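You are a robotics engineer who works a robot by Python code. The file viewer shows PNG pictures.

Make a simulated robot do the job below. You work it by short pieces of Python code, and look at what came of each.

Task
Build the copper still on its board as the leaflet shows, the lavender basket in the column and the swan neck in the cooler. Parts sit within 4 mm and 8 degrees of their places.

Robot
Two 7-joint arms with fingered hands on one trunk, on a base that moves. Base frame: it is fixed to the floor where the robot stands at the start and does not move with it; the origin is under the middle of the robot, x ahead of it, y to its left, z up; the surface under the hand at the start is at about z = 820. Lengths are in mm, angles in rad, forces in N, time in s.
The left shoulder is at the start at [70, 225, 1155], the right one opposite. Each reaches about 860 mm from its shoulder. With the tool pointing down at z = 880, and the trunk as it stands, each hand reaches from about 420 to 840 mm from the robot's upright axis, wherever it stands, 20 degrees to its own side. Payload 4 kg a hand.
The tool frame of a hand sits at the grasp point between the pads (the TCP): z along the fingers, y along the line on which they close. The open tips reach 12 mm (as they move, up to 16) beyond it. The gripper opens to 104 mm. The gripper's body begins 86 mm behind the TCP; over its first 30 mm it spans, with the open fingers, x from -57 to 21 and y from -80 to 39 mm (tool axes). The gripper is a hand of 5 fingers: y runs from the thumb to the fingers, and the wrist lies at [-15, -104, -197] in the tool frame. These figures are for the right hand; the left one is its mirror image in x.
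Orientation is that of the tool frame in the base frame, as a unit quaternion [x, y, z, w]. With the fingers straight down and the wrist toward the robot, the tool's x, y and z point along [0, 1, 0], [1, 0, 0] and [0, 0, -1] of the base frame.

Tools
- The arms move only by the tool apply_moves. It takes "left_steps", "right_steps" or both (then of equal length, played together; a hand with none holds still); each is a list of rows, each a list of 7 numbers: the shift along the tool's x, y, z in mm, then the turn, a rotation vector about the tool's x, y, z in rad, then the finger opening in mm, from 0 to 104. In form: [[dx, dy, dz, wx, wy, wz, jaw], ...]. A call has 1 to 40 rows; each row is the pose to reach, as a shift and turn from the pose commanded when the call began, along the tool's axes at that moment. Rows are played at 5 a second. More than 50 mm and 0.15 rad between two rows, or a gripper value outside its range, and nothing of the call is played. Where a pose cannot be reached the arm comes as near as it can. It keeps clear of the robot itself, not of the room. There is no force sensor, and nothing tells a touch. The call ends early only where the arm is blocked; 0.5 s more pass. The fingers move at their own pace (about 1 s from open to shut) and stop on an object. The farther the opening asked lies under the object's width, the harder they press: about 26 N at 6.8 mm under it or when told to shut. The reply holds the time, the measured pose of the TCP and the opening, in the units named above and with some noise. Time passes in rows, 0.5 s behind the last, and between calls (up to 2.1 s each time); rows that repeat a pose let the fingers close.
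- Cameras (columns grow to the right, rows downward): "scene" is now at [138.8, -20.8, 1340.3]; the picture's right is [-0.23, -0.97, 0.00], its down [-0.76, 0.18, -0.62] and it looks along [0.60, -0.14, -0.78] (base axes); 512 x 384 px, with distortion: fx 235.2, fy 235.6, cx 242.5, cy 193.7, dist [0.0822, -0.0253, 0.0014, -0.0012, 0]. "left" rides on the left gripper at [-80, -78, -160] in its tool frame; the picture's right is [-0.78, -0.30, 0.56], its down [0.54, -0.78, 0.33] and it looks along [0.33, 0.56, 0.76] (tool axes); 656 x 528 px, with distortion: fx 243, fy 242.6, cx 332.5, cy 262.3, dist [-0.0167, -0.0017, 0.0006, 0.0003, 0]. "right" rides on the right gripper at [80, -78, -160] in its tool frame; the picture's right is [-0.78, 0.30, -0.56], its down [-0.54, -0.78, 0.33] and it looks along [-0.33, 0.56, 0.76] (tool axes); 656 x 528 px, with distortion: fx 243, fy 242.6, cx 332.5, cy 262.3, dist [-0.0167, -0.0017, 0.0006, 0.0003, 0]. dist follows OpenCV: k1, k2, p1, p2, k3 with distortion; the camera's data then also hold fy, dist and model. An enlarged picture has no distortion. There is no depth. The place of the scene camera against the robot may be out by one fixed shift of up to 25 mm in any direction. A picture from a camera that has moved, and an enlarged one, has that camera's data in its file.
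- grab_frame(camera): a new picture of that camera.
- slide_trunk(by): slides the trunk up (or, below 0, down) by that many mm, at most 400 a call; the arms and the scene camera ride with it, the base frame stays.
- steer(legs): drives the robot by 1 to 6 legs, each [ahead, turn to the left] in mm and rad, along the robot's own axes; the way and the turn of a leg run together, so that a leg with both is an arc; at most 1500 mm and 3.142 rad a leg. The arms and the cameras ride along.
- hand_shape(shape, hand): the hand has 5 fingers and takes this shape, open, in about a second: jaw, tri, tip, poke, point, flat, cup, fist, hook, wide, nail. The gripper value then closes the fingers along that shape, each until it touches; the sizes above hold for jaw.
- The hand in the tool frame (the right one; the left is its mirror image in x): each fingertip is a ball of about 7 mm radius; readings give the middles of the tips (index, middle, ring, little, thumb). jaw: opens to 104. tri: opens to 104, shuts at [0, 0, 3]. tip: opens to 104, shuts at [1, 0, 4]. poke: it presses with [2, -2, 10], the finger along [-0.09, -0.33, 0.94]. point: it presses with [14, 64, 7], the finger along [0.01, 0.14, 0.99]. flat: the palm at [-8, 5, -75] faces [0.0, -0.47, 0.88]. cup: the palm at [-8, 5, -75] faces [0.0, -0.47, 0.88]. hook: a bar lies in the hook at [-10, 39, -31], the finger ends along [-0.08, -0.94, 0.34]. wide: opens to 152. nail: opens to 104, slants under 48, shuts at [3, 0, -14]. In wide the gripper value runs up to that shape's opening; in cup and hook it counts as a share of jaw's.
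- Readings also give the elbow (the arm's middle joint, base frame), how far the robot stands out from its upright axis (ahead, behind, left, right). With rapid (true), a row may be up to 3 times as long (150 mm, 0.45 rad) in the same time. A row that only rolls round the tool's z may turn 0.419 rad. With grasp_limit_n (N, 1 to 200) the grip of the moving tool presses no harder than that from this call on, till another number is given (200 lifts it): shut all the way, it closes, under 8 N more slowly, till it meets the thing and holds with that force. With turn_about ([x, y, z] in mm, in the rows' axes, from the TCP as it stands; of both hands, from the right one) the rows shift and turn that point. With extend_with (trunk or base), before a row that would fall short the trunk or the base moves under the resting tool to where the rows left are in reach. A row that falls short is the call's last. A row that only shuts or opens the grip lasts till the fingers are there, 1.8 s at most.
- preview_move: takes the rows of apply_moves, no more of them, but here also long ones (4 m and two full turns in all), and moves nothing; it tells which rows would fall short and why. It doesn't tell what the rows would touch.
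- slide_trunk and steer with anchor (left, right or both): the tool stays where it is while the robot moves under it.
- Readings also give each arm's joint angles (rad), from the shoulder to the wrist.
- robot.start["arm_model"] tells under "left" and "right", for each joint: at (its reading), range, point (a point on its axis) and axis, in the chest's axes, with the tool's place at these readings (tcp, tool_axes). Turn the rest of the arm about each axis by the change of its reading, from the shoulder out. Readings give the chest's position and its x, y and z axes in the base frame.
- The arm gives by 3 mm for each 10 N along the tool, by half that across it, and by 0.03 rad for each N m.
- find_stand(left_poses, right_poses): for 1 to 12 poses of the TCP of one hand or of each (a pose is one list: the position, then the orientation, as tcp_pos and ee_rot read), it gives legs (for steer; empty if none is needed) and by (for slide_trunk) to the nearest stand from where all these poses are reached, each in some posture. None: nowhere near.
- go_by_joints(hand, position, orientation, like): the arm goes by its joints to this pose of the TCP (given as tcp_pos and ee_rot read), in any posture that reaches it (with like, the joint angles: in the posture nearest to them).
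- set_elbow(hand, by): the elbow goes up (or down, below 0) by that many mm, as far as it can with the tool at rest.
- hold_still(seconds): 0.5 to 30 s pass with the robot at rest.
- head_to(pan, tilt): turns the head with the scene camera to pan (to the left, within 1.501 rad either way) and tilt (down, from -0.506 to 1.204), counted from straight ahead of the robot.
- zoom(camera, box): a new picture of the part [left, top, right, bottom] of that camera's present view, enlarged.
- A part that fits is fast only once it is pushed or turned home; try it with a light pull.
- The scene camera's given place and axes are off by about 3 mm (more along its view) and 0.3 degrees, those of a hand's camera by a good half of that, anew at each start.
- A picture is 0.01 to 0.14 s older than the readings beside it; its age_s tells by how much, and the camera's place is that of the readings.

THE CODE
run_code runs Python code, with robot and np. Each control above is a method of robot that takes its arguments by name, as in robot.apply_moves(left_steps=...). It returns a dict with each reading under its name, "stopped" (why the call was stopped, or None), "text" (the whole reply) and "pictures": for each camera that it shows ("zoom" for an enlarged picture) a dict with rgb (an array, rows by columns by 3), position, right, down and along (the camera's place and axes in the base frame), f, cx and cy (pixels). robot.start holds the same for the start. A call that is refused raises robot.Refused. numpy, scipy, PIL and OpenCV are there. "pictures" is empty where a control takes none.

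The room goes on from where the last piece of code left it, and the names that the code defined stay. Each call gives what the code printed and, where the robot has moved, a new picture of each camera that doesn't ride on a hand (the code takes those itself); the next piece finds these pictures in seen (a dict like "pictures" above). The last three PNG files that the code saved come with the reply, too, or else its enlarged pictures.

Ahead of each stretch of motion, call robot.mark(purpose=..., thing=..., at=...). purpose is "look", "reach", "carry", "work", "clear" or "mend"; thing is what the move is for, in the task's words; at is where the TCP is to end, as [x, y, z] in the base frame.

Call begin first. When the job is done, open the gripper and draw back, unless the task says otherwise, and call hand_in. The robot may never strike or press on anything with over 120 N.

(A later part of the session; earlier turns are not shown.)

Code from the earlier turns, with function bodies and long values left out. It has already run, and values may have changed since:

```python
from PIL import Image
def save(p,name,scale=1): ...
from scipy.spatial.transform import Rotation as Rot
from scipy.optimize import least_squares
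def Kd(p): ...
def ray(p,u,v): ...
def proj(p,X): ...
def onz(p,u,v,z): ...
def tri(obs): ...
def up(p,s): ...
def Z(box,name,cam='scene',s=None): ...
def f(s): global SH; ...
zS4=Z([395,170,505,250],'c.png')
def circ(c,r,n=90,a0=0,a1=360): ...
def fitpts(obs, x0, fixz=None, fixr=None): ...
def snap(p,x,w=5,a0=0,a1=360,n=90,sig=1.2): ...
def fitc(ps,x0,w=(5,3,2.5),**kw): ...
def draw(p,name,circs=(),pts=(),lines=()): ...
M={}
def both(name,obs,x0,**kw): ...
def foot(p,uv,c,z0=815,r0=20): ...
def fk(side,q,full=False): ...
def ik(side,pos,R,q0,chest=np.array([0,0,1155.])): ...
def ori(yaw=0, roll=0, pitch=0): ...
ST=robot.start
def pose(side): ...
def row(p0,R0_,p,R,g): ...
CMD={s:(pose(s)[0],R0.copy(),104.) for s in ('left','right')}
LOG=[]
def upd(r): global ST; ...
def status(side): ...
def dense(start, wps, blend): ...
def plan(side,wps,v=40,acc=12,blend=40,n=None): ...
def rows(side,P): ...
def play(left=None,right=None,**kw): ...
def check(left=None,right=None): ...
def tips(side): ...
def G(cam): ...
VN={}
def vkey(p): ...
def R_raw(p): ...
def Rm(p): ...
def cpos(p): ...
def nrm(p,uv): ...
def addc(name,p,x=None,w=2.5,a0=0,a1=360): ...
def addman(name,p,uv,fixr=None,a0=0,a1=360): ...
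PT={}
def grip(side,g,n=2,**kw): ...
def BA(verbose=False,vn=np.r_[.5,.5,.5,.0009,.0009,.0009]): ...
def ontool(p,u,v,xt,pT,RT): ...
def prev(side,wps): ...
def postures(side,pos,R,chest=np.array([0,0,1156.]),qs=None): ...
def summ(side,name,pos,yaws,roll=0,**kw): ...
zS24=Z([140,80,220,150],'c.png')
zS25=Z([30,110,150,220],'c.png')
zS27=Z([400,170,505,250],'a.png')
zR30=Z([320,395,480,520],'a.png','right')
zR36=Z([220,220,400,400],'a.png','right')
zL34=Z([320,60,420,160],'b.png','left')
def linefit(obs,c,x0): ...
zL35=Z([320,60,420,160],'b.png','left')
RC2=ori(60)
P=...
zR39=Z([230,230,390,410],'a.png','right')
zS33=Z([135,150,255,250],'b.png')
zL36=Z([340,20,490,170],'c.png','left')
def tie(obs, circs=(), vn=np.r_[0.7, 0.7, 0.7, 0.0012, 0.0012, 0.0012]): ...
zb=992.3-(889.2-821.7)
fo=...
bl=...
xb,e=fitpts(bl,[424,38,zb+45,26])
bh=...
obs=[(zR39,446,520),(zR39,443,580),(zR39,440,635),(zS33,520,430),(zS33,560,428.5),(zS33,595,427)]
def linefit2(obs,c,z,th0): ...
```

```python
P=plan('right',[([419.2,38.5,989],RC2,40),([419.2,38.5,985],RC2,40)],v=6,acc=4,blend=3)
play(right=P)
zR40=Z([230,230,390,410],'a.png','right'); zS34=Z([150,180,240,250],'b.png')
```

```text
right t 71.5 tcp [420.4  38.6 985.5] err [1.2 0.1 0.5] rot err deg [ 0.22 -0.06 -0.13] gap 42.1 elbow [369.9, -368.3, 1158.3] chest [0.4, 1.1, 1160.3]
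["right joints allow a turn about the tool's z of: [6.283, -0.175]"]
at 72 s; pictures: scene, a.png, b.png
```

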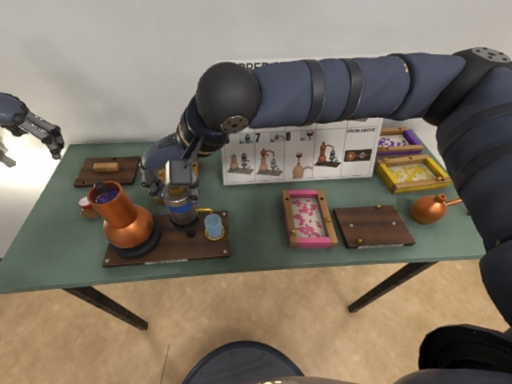

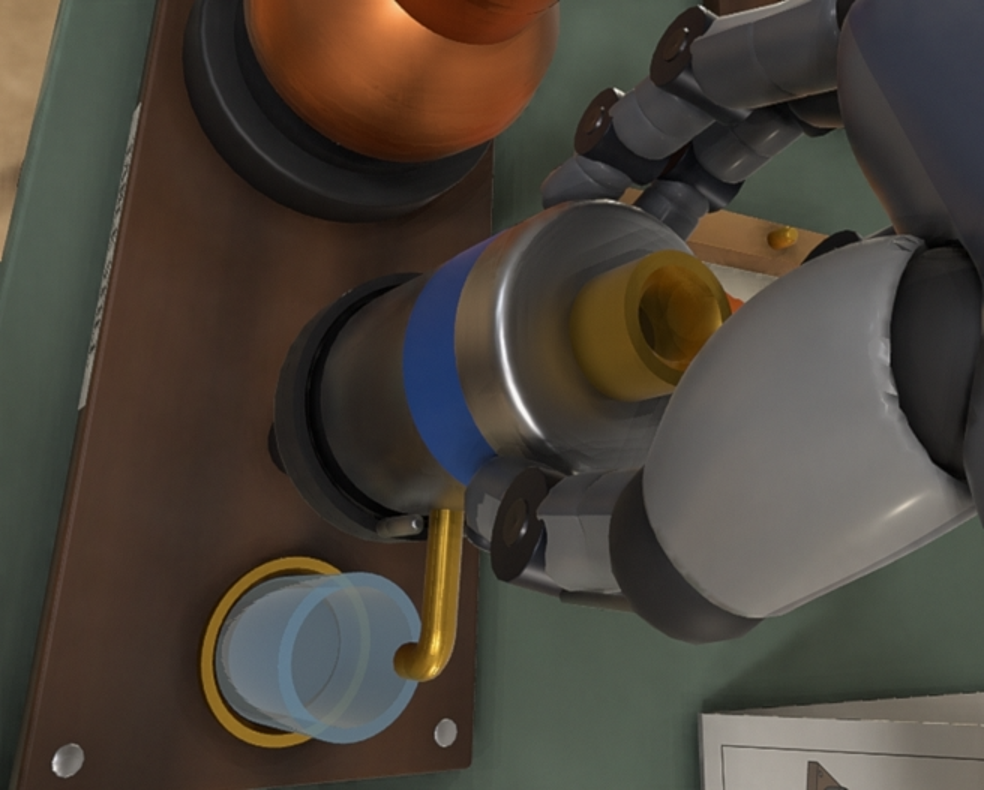

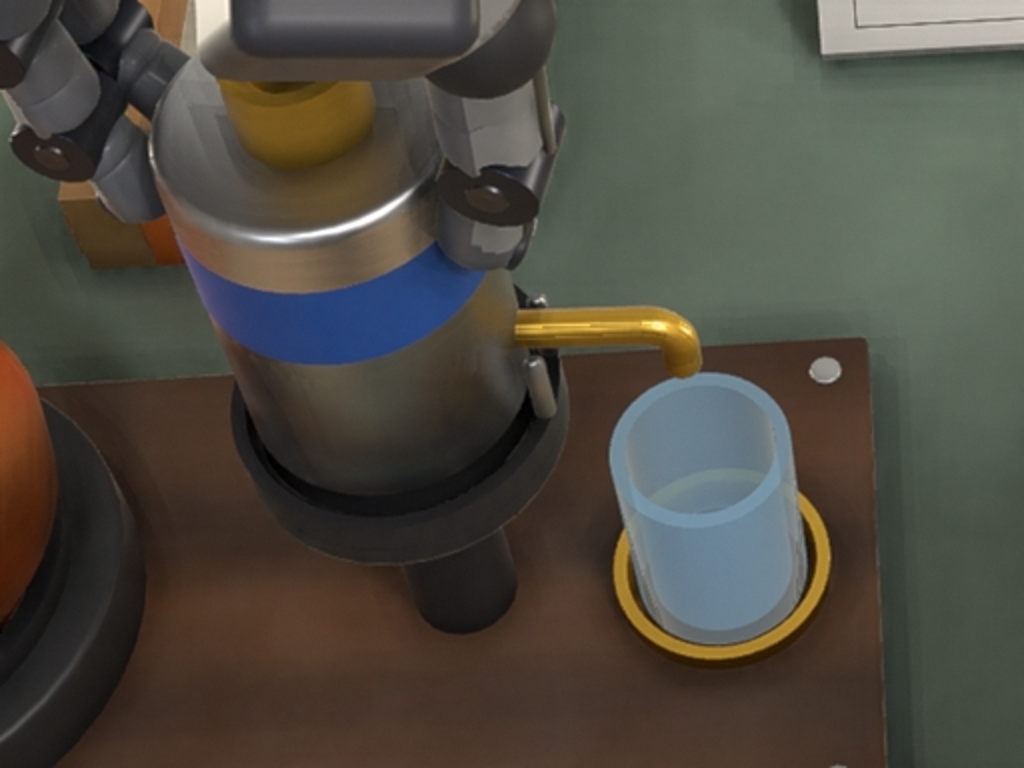

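```python
tie([(zR40,'sNR',67.5,760.5),(zR40,'sFR',445,733),(zR40,'pinN',415,523),(zR40,'leafL',721,747)])
tie([(zS34,'sFR',825,369.5),(zS34,'pinN',534,365),(zS34,'leafL',856,27)],[(zS34,'ringO',snap(zS34,M['ringO'],4,130,300))])
fo=[(zR40,[(360,310),(330,350),(321,390),(330,440),(360,487),(400,511)]),(zS34,[(268,452),(310,484),(370,497),(430,487),(485,452),(518,410)])]
xf,e=fitpts(fo,[424,38,918.5,26.1],fixr=26.1); print(xf,e,M['cupI'])
if np.linalg.norm(xf[:2]-M['cupI'][:2])<1.5:
    d=M['cupI'][:2]-xf[:2]
    P=plan('right',[([419.2+d[0],38.5+d[1],971],RC2,40)],v=5,acc=3)
    play(right=P)
    zR41=Z([230,230,390,410],'a.png','right'); zS35=Z([150,180,240,250],'b.png')
```

```text
tie right [2.27 0.32 0.5 ] [-0.07 -0.1   0.07] max res 0.9
tie scene [-0.07  0.06  0.25] [ 0.01 -0.    0.  ] max res 1.0
[423.98  39.47 916.66  26.1 ] 0.11340140986668956 [423.48  38.06 912.31  26.75]
at 72 s; pictures: none, as the robot has not moved
```

```python
P=plan('right',[([419.1,37.4,982],RC2,40),([419.1,37.4,971],RC2,40)],v=5,acc=3,blend=2)
play(right=P)
zR41=Z([230,230,390,410],'a.png','right'); zS35=Z([150,180,240,250],'b.png')
```

```text
right t 72.7 tcp [421.1  39.2 974. ] err [2.  1.8 3. ] rot err deg [ 0.3  -0.2  -0.13] gap 42.6 elbow [363.5, -371.4, 1148.3] chest [-0.3, 0.1, 1159.2]
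["right joints allow a turn about the tool's z of: [6.283, -0.175]"]
at 73 s; pictures: scene, a.png, b.png
```

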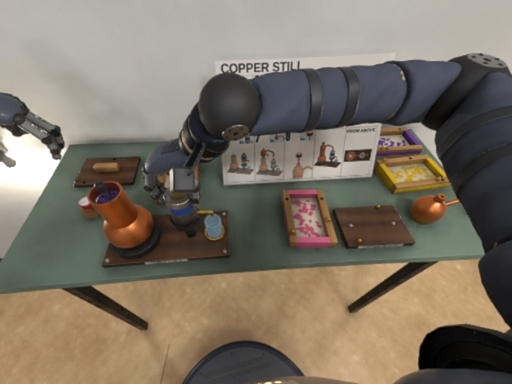

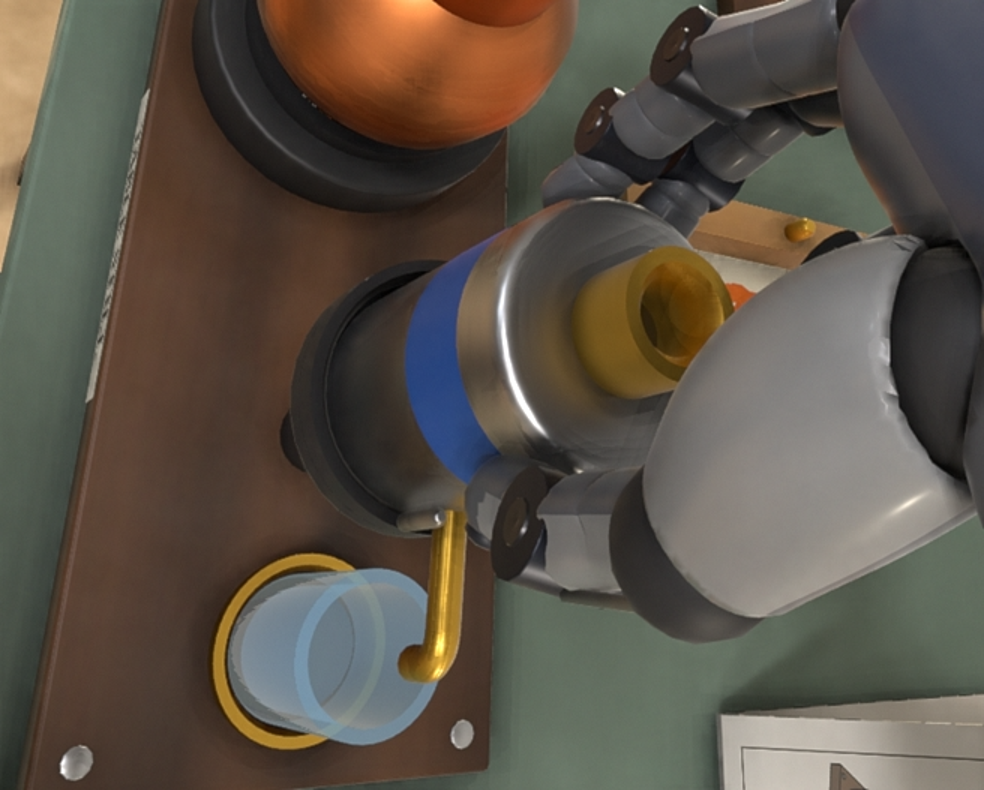

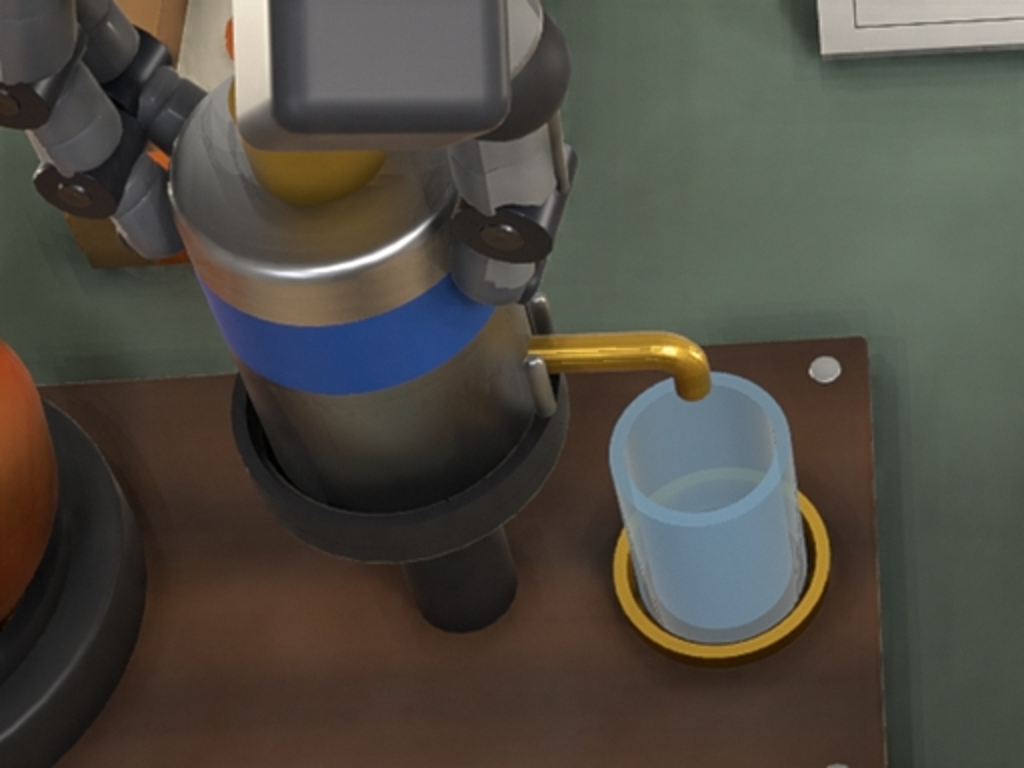

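```python
sil=[(zR30,[(77,310),(85,245),(110,190),(150,150),(200,127),(280,116),(360,131),(420,160),(480,218),(520,272),(541,345),(520,520),(495,572),(460,604),(400,619),(340,629),(300,617),(250,585),(180,535),(125,465),(95,405),(80,350)]),
(zS27,[(141,400),(150,440),(190,477),(260,508),(310,503),(360,489),(420,457),(460,425),(478,385),(486,340),(380,234),(330,225),(280,237),(230,255),(185,303),(152,360)])]
c=M['hO'][:2]
for h in range(0,76,4):
    z=821.7+h; rr=[]
    for p,uv in sil:
        D=nrm(p,uv)@Rm(p); o=cpos(p); P_=o+D*((z-o[2])/D[:,2])[:,None]; rr.append(np.hypot(*(P_[:,:2]-c).T).min())
    print(h,np.round(rr,1))
for p,u,v in ((zS27,688,402),(zS4,708,404)):
    q=onz(p,u,v,823); d=q[:2]-c; print(q,np.linalg.norm(d),np.degrees(np.arctan2(d[1],d[0])))
# vertical plane through the axis: direction from the right camera's view of the pipe
for th in (-97,-98,-99,-100):
    d=np.array([np.cos(np.radians(th)),np.sin(np.radians(th)),0]); n=np.array([-d[1],d[0],0]); Q=[]
    for u,v in ((490,306),(645,262),(820,287),(688,402)):
        r=ray(zS27,u,v);o=cpos(zS27); X=o+r*((np.r_[c,0]-o)@n)/(r@n); Q.append(X)
    Q=np.array(Q); print(th,[(round((X[:2]-c)@d[:2],1),round(X[2]-821.7,1)) for X in Q],proj(zR30,Q).round(0).tolist())
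```

```text
0 [22.1 21.4]
4 [24.  23.3]
8 [25.6 25.1]
12 [26.8 26.4]
16 [28.3 27.5]
20 [28.6 29. ]
24 [29.2 29.1]
28 [29.4 28.9]
32 [29.1 29.5]
36 [29.3 30.7]
40 [29.4 30.1]
44 [28.4 29.2]
48 [26.8 27.4]
52 [25.2 25.4]
56 [23.4 23.9]
60 [19.1 20.4]
64 [15. 16.]
68 [11.6 12.3]
72 [9.3 9.9]
[ 334.66 -639.01  823.  ] 120.8262671505407 -98.57831498965143
[ 334.71 -638.89  823.  ] 120.69679430152847 -98.56367570701211
-97 [(np.float64(33.1), np.float64(51.2)), (np.float64(62.7), np.float64(64.5)), (np.float64(122.6), np.float64(46.2)), (np.float64(127.9), np.float64(-4.7))] [[558.0, 428.0], [759.0, 493.0], [873.0, 518.0], [646.0, 432.0]]
-98 [(np.float64(32.1), np.float64(52.1)), (np.float64(60.7), np.float64(66.1)), (np.float64(118.2), np.float64(49.5)), (np.float64(123.3), np.float64(-0.8))] [[558.0, 433.0], [760.0, 504.0], [877.0, 536.0], [647.0, 448.0]]
-99 [(np.float64(31.1), np.float64(53.0)), (np.float64(58.8), np.float64(67.7)), (np.float64(114.2), np.float64(52.7)), (np.float64(119.1), np.float64(2.8))] [[558.0, 438.0], [762.0, 514.0], [882.0, 553.0], [648.0, 462.0]]
-100 [(np.float64(30.2), np.float64(53.8)), (np.float64(57.1), np.float64(69.2)), (np.float64(110.4), np.float64(55.6)), (np.float64(115.1), np.float64(6.2))] [[558.0, 443.0], [763.0, 523.0], [886.0, 570.0], [649.0, 476.0]]
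at 73 s; pictures: none, as the robot has not moved
```

```python
def lg(t):
    L=[l for l in LOG if abs(l['t']-t)<.05][0]; return np.array(L['right_tcp_pos']),Rot.from_quat(L['right_ee_rot']).as_matrix()
pT,RT=lg(62.8)
for x in (-16,-28): print(x,ontool(zL34,157,118,x,pT,RT),ontool(zL34,238,70,x,pT,RT))
print('R cam',ontool(zR36,830,277,-16,pT,RT))
print(tri([(zR36,830,277),(zL34,157,118)]), RT.T@(tri([(zR36,830,277),(zL34,157,118)])[0]-pT))
pT,RT=lg(66.5); print(ontool(zL35,258,252,-16,pT,RT))
pT,RT=lg(38.0)
for n,(u,v,x) in dict(ringDIP=(608,200,-33),littleDIP=(652,165,-45),littlePIP=(695,160,-48),ringPIP=(640,200,-33)).items(): print(n,ontool(zS24,u,v,x,pT,RT))
pT,RT=lg(41.4)
for n,(u,v,x) in dict(ringDIP=(475,120,-33),littleDIP=(515,70,-45),littlePIP=(577,50,-48),ringPIP=(530,105,-33)).items(): print(n,ontool(zS25,u,v,x,pT,RT))
```

```text
-16 [-16.    21.47 -39.06] [-16.    -2.22 -40.3 ]
-28 [-28.    30.45 -32.76] [-28.     6.03 -34.05]
R cam [-16.    20.39 -42.34]
(array([ 516.99, -143.1 ,  962.37]), [0.059238791800475976, 0.05923879180046641]) [-20.88  25.19 -36.5 ]
[-16.    17.34 -38.51]
ringDIP [-33.   -65.04 -79.86]
littleDIP [ -45.    -97.18 -104.22]
littlePIP [-48.    -7.1  -54.99]
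ringPIP [-33.    14.08 -34.61]
ringDIP [-33.   -20.5  -54.89]
littleDIP [-45.  -27.7 -66.9]
littlePIP [-48.    13.39 -44.42]
ringPIP [-33.    21.8  -29.89]
at 73 s; pictures: none, as the robot has not moved
```

```python
robot.mark(purpose='clear',thing='cooler',at=[420,37,1040])
p0=np.array([420,38,973])
play(right=[(p0,RC2,56),(p0,RC2,72)])
RH=ori(-8)
robot.mark(purpose='reach',thing='swan neck head',at=[353,-519,861])
P=plan('right',[([420,38,1050],RC2,72),([400,-250,1030],ori(5),80),([351.5,-520,985],RH,80),([351.5,-520,915],RH,80)],v=46,acc=14,blend=[25,80,50])
print(len(P)); check(right=P)
```

```text
right t 74.2 tcp [420.1  39.4 973.7] err [0.1 1.4 0.7] rot err deg [ 0.25  0.05 -0.27] gap 73.7 elbow [367.7, -368.5, 1151.0] chest [0.2, 0.1, 1159.0]
["right joints allow a turn about the tool's z of: [6.283, -0.175]"]
19
every row is in reach
right fingertips at the last pose, as now bent (base frame): [[397.0, -517.0, 912.0], [394.0, -534.0, 912.0], [342.0, -543.0, 974.0], [341.0, -554.0, 979.0], [309.0, -513.0, 913.0]]
at 74 s; pictures: scene
```

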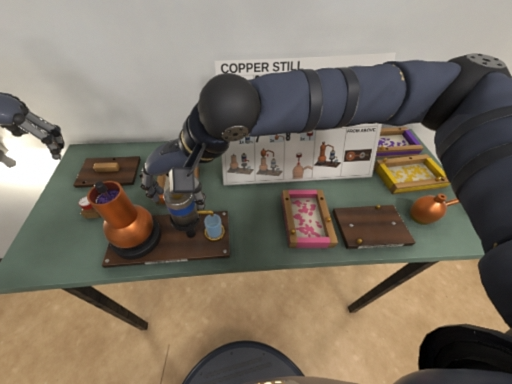

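```python
play(right=P)
zR42=Z([220,220,440,420],'a.png','right'); zS36=Z([80,150,240,260],'b.png'); zL37=Z([380,40,480,170],'c.png','left')
```

```text
right t 78.4 tcp [ 352.  -519.9  914.2] err [ 0.5  0.1 -0.8] rot err deg [ 0.24 -0.1   0.3 ] gap 81.2 elbow [-61.9, -528.1, 1158.4] chest [0.2, -0.2, 1159.1]
["right joints allow a turn about the tool's z of: [5.934, 0.0]"]
at 78 s; pictures: scene, a.png, b.png, c.png
```

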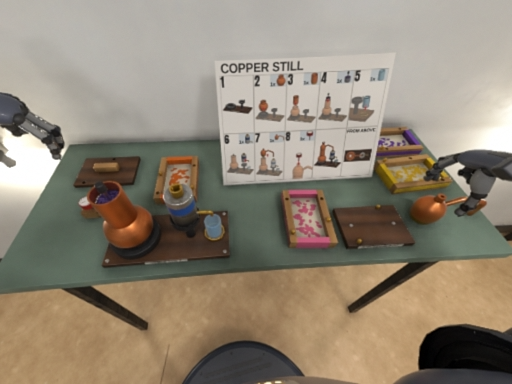

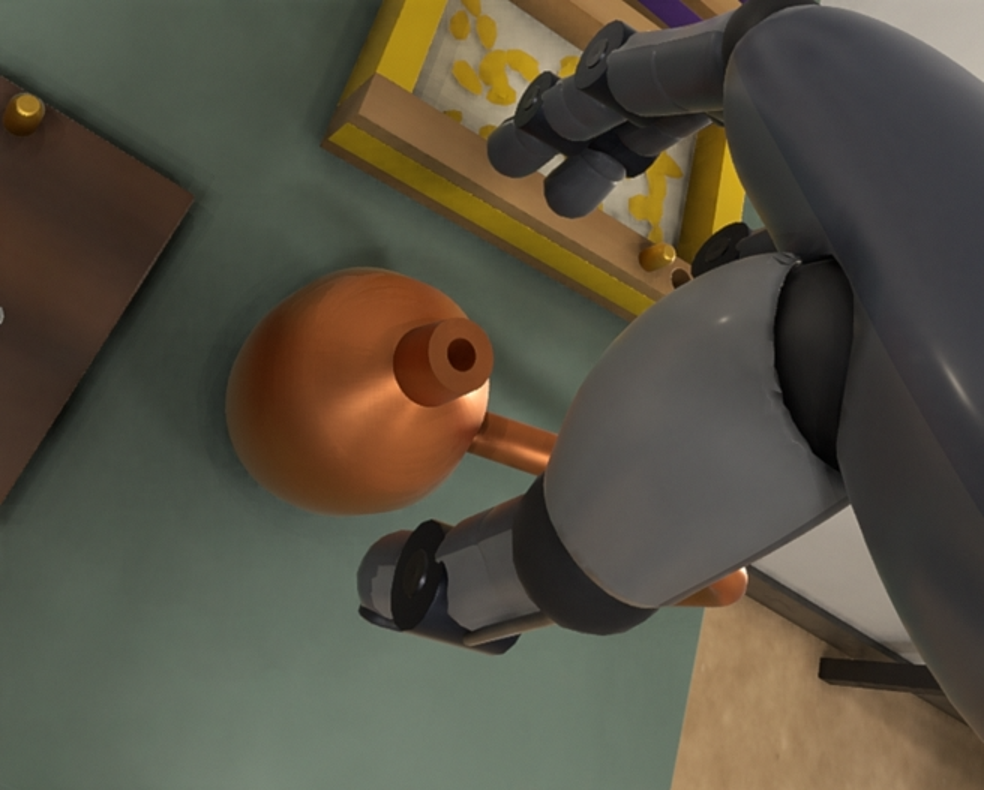

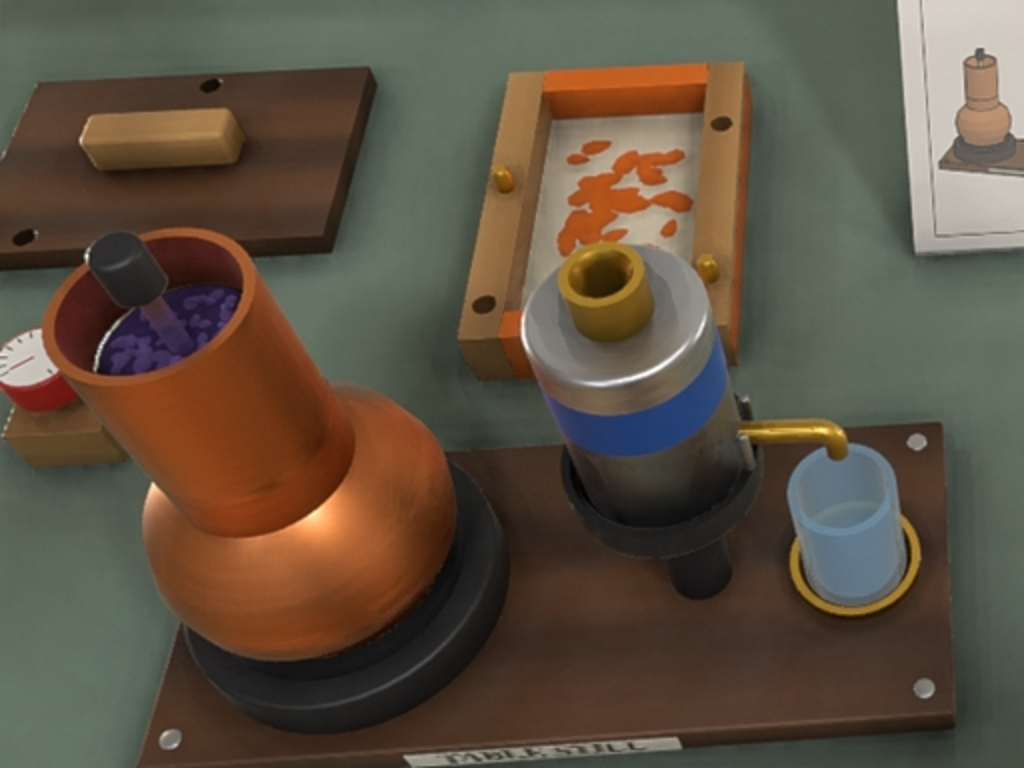

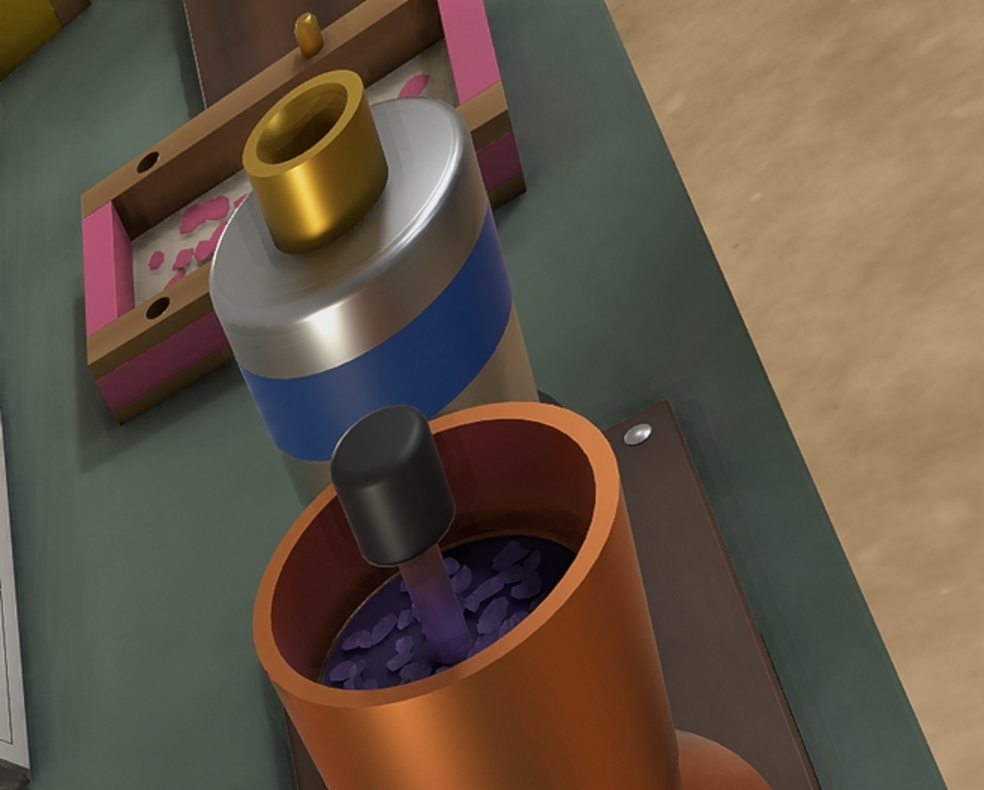

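```python
print(ST['right_joint angles'])
tie([(zS36,'sFR',917,441.5),(zS36,'sNR',924,688),(zS36,'sNL',170,739),(zS36,'holeN',484,304),(zS36,'holeF',721,123.5),(zS36,'lid2',210,85.5)])
tie([(zL37,'sNR',637.5,434),(zL37,'pk1',158,307)])
both('inO',[(zS36,[(558,277),(605,242),(645,268),(598,308)]),(zL37,[(243,160),(335,70),(364,90),(270,176)])],[423,38,1002,11.5])
both('inI',[(zS36,[(568,275),(605,249),(635,268),(598,297)]),(zL37,[(256,152),(330,81),(350,95),(276,165)])],[423,38,1002,8.7])
print('col',fitc([(zS36,130,400),(zL37,-60,200)],M['ctI'],w=(4,3)),fitc([(zS36,130,400),(zL37,-60,200)],M['ctO'],w=(4,3)))
x,e=fitpts([(zR42,[(429,350),(458,318),(493,360),(462,393)])],M['hO'],fixz=M['hO'][2]); print('head',x,e)
pT,RT=pose('right'); print(RT.T@(x[:3]-pT))
P=plan('right',[([351.7,-519.8,861],RH,80)],v=20,acc=10); check(right=P)
```

```text
[1.55, 2.037, -1.723, 2.119, -1.836, 0.794, -2.831]
tie scene [-0.09  0.08  0.09] [ 0.01 -0.01 -0.03] max res 0.6
tie left [ 0.3  -0.03  0.  ] [0.01 0.02 0.01] max res 0.1
inO [ 422.99   37.8  1002.48   11.64] 0.06 [ 423.27   38.03 1002.79   11.55] 0.07
inI [ 423.14   37.84 1002.6     8.97] 0.1 [ 423.31   38.08 1002.83    8.73] 0.05
col (array([ 440.08,  156.35, 1002.69,   23.91]), 0.04788412249406093) (array([ 440.07,  156.28, 1002.68,   27.04]), 0.052132534677511444)
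head [ 351.6  -519.06  904.36    7.88] 0.0004141256330045806
[ 0.74 -0.52  9.84]
every row is in reach
right fingertips at the last pose, as now bent (base frame): [[401.0, -517.0, 858.0], [398.0, -535.0, 858.0], [342.0, -543.0, 918.0], [340.0, -555.0, 924.0], [306.0, -513.0, 859.0]]
at 78 s; pictures: scene
```

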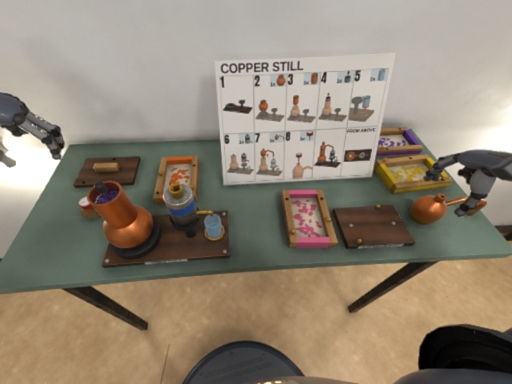

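```python
P=plan('right',[([351.7,-519.4,861],RH,80)],v=20,acc=10)
play(right=P); print(ST['right_joint angles'])
zR43=Z([220,220,440,420],'a.png','right'); zS37=Z([390,140,510,250],'b.png')
pT,RT=pose('right'); print(RT.T@(np.r_[352,-519.2,904]-pT))
draw(zR43,'a.png',[[352,-519.2,904.3,8],[352,-519.2,857,29.4]],pts=tips('right'))
```

```text
right t 79.9 tcp [ 352.7 -518.7  861.8] err [1.  0.7 0.8] rot err deg [ 0.24 -0.1   0.3 ] gap 81.2 elbow [-49.9, -533.9, 1157.5] chest [0.2, -0.0, 1159.1]
["right joints allow a turn about the tool's z of: [5.934, 0.0]"]
[1.532, 1.99, -1.89, 2.08, -1.984, 0.637, -2.737]
[ -0.41  -0.58 -42.2 ]
at 80 s; pictures: scene, b.png, a.png
```

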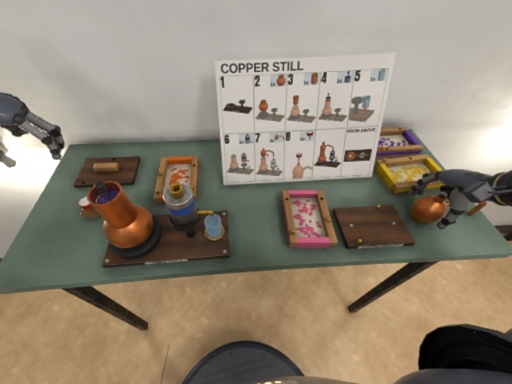

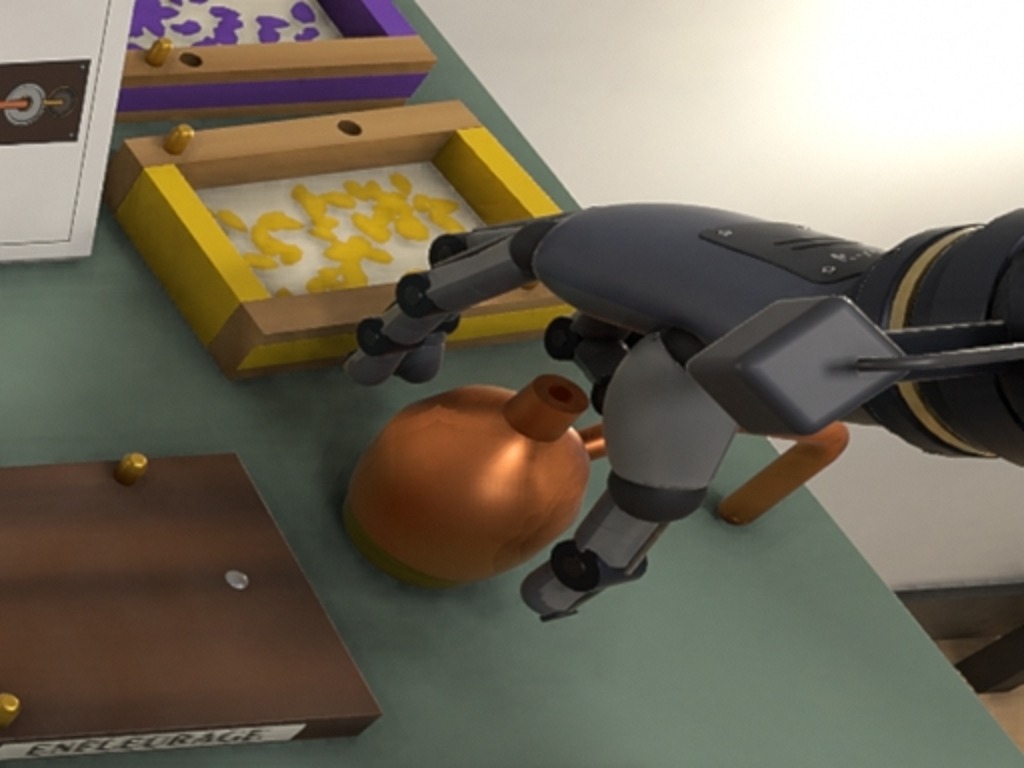

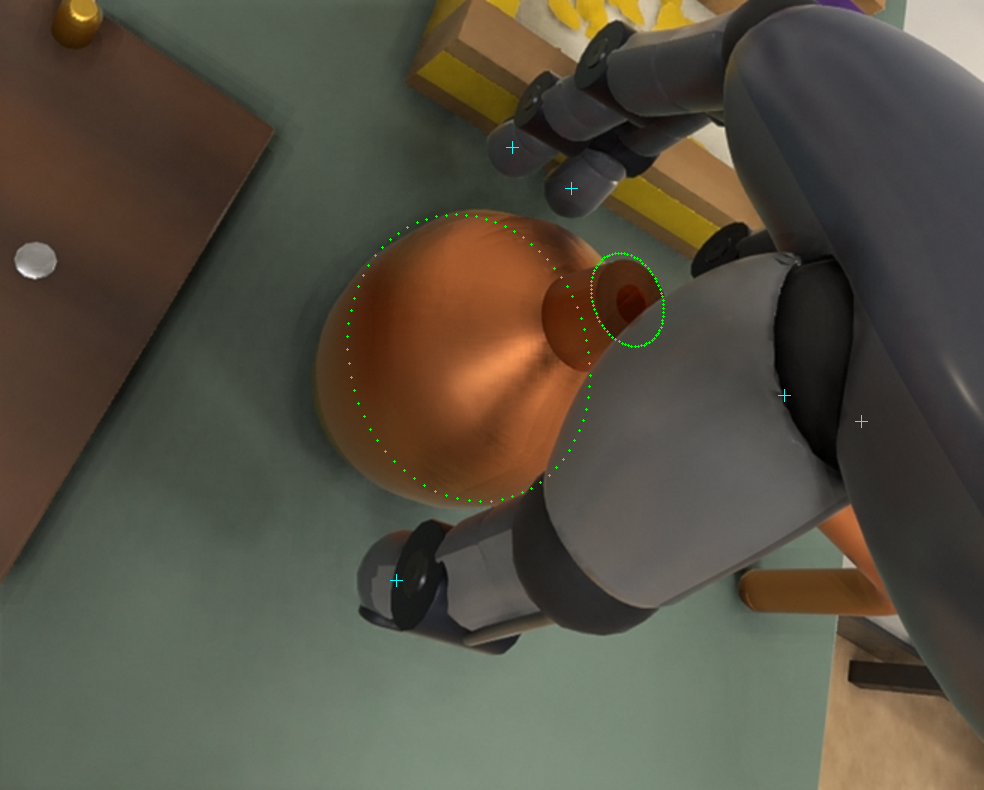

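```python
pg=CMD['right'][0]+[-.5,-.4,-.6]
play(right=[(pg,RH,70),(pg,RH,45)]); print(ST['right_fingertips'])
zR44=Z([220,220,440,420],'a.png','right'); zS38=Z([390,140,510,250],'b.png')
RH2=ori(-7.3)
Pc=plan('right',[(pg+[0,0,110],RH,45),([420,-200,1085],RH,45),([438.5,156,1088],RH2,45),([438.5,156,1068],RH2,45)],v=42,acc=10,blend=[60,90,14])
print(len(Pc)); check(right=Pc)
```

```text
right t 81.4 tcp [ 352.4 -518.1  861.6] err [1.2 1.7 1.2] rot err deg [ 0.24 -0.1   0.3 ] gap 52.4 elbow [-49.9, -533.9, 1157.5] chest [0.1, -0.2, 1159.1]
["right joints allow a turn about the tool's z of: [5.934, 0.0]"]
[[9.4, 30.8, 5.0], [-8.6, 31.9, 2.8], [-24.5, -6.9, -57.2], [-36.3, -8.3, -63.5], [0.3, -36.1, 2.3]]
24
every row is in reach
right fingertips at the last pose, as now bent (base frame): [[471.0, 162.0, 1065.0], [470.0, 144.0, 1066.0], [429.0, 133.0, 1126.0], [427.0, 122.0, 1132.0], [404.0, 161.0, 1066.0]]
at 81 s; pictures: scene, a.png, b.png
```

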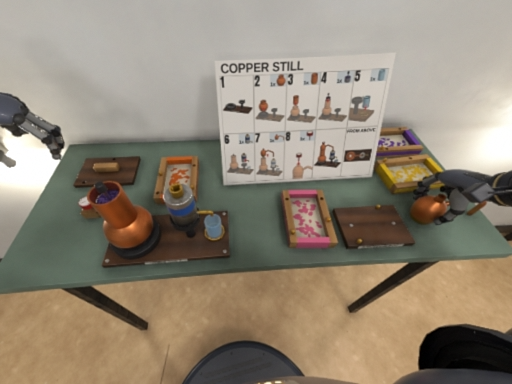

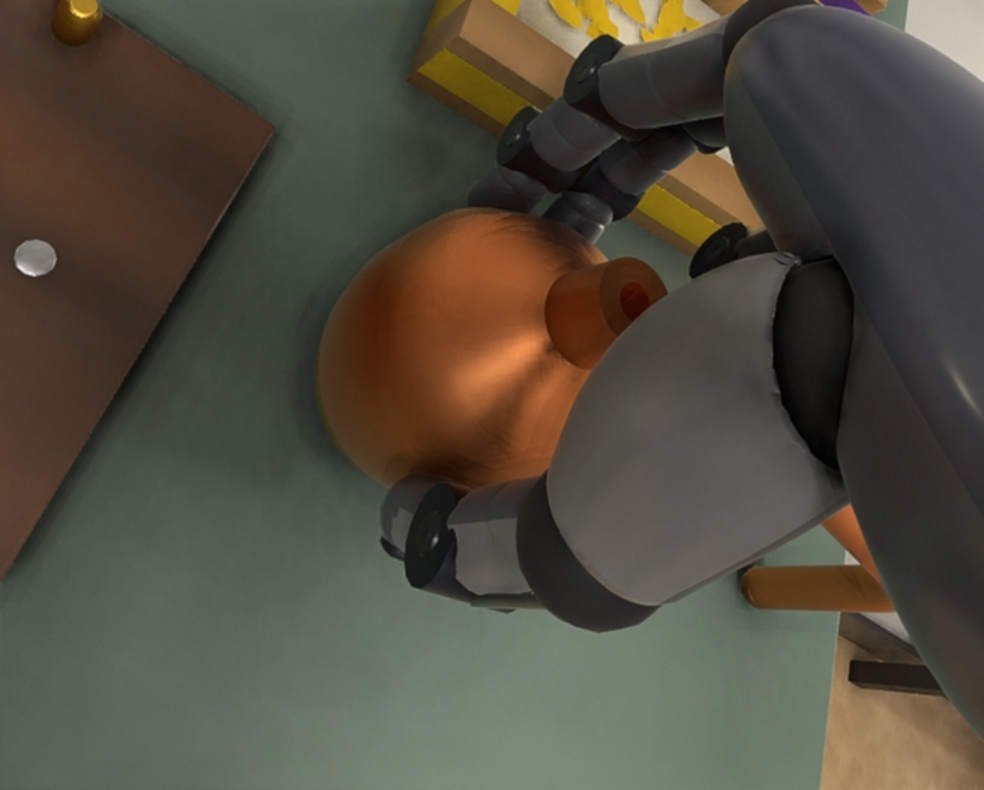

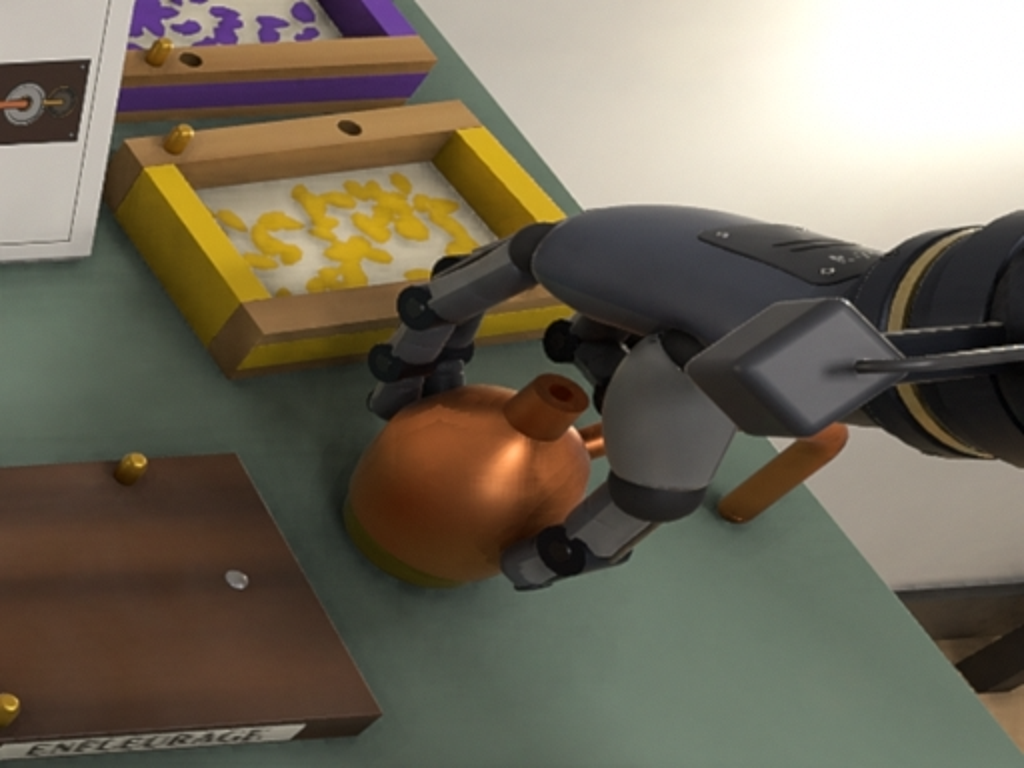

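```python
robot.mark(purpose='carry',thing='swan neck head',at=[440,156,1030])
P=plan('right',[(pg+[3,8,55],RH,45)],v=20,acc=7)
play(right=P); print(ST['right_fingertips'])
zR45=Z([220,220,440,420],'a.png','right')
a=np.array(zR44['rgb'],float);b=np.array(zR45['rgb'],float); Image.fromarray(((a+b)/2).astype(np.uint8)).save('b.png')
```

```text
right t 82.9 tcp [ 356.6 -509.8  918.4] err [2.4 2.  3. ] rot err deg [ 0.39 -0.27  0.3 ] gap 49.1 elbow [-56.6, -528.9, 1159.9] chest [1.3, -0.7, 1159.0]
["right joints allow a turn about the tool's z of: [5.934, 0.0]"]
[[8.6, 29.1, 3.6], [-8.3, 29.8, 4.4], [-25.8, -5.2, -66.7], [-36.9, -5.5, -69.7], [0.6, -36.5, 3.4]]
at 83 s; pictures: scene, a.png, b.png
```

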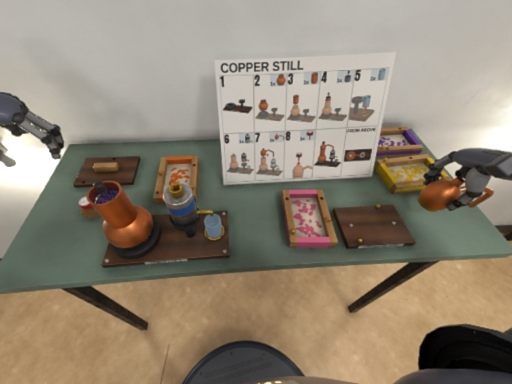

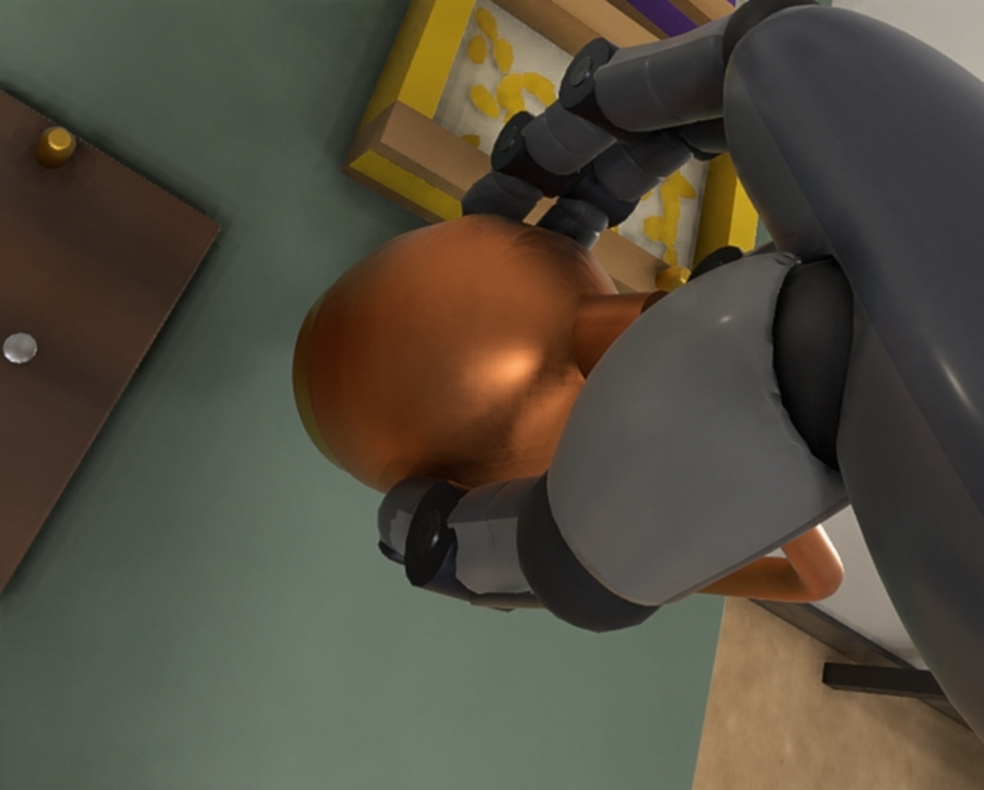

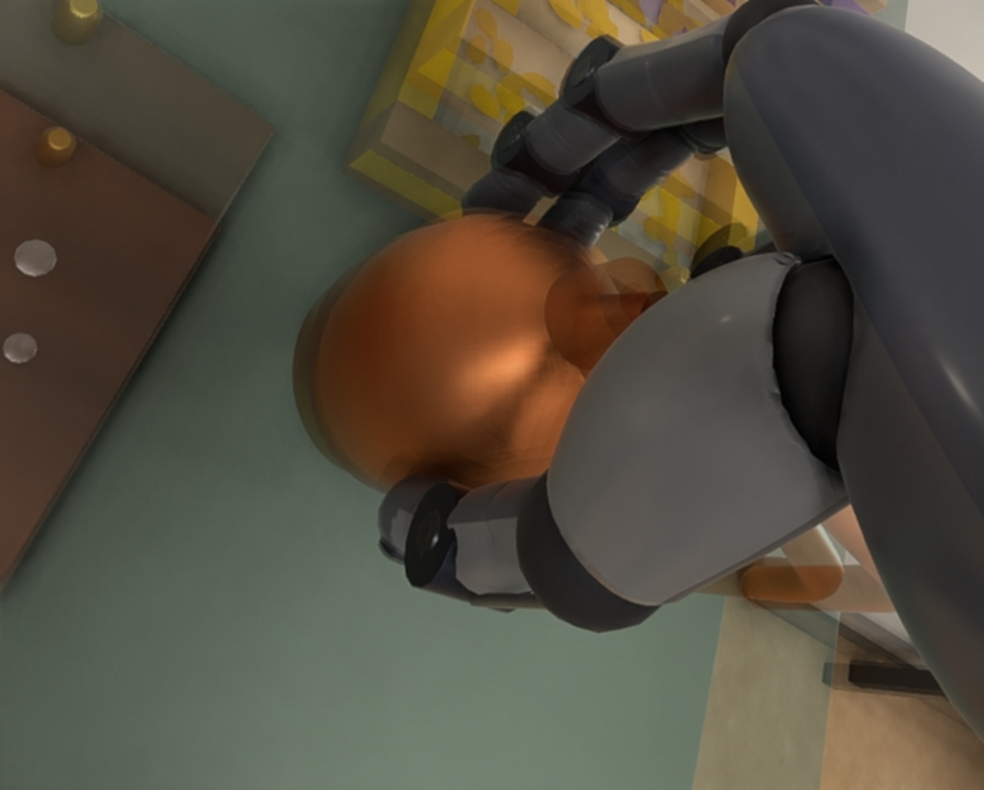

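```python
zS39=Z([405,140,512,225],'a.png'); zR46=Z([270,250,440,400],'b.png','right'); zL38=Z([340,0,420,64],'c.png','left')
print(ST['t'])
```

```text
82.9
at 83 s; pictures: a.png, b.png, c.png
```

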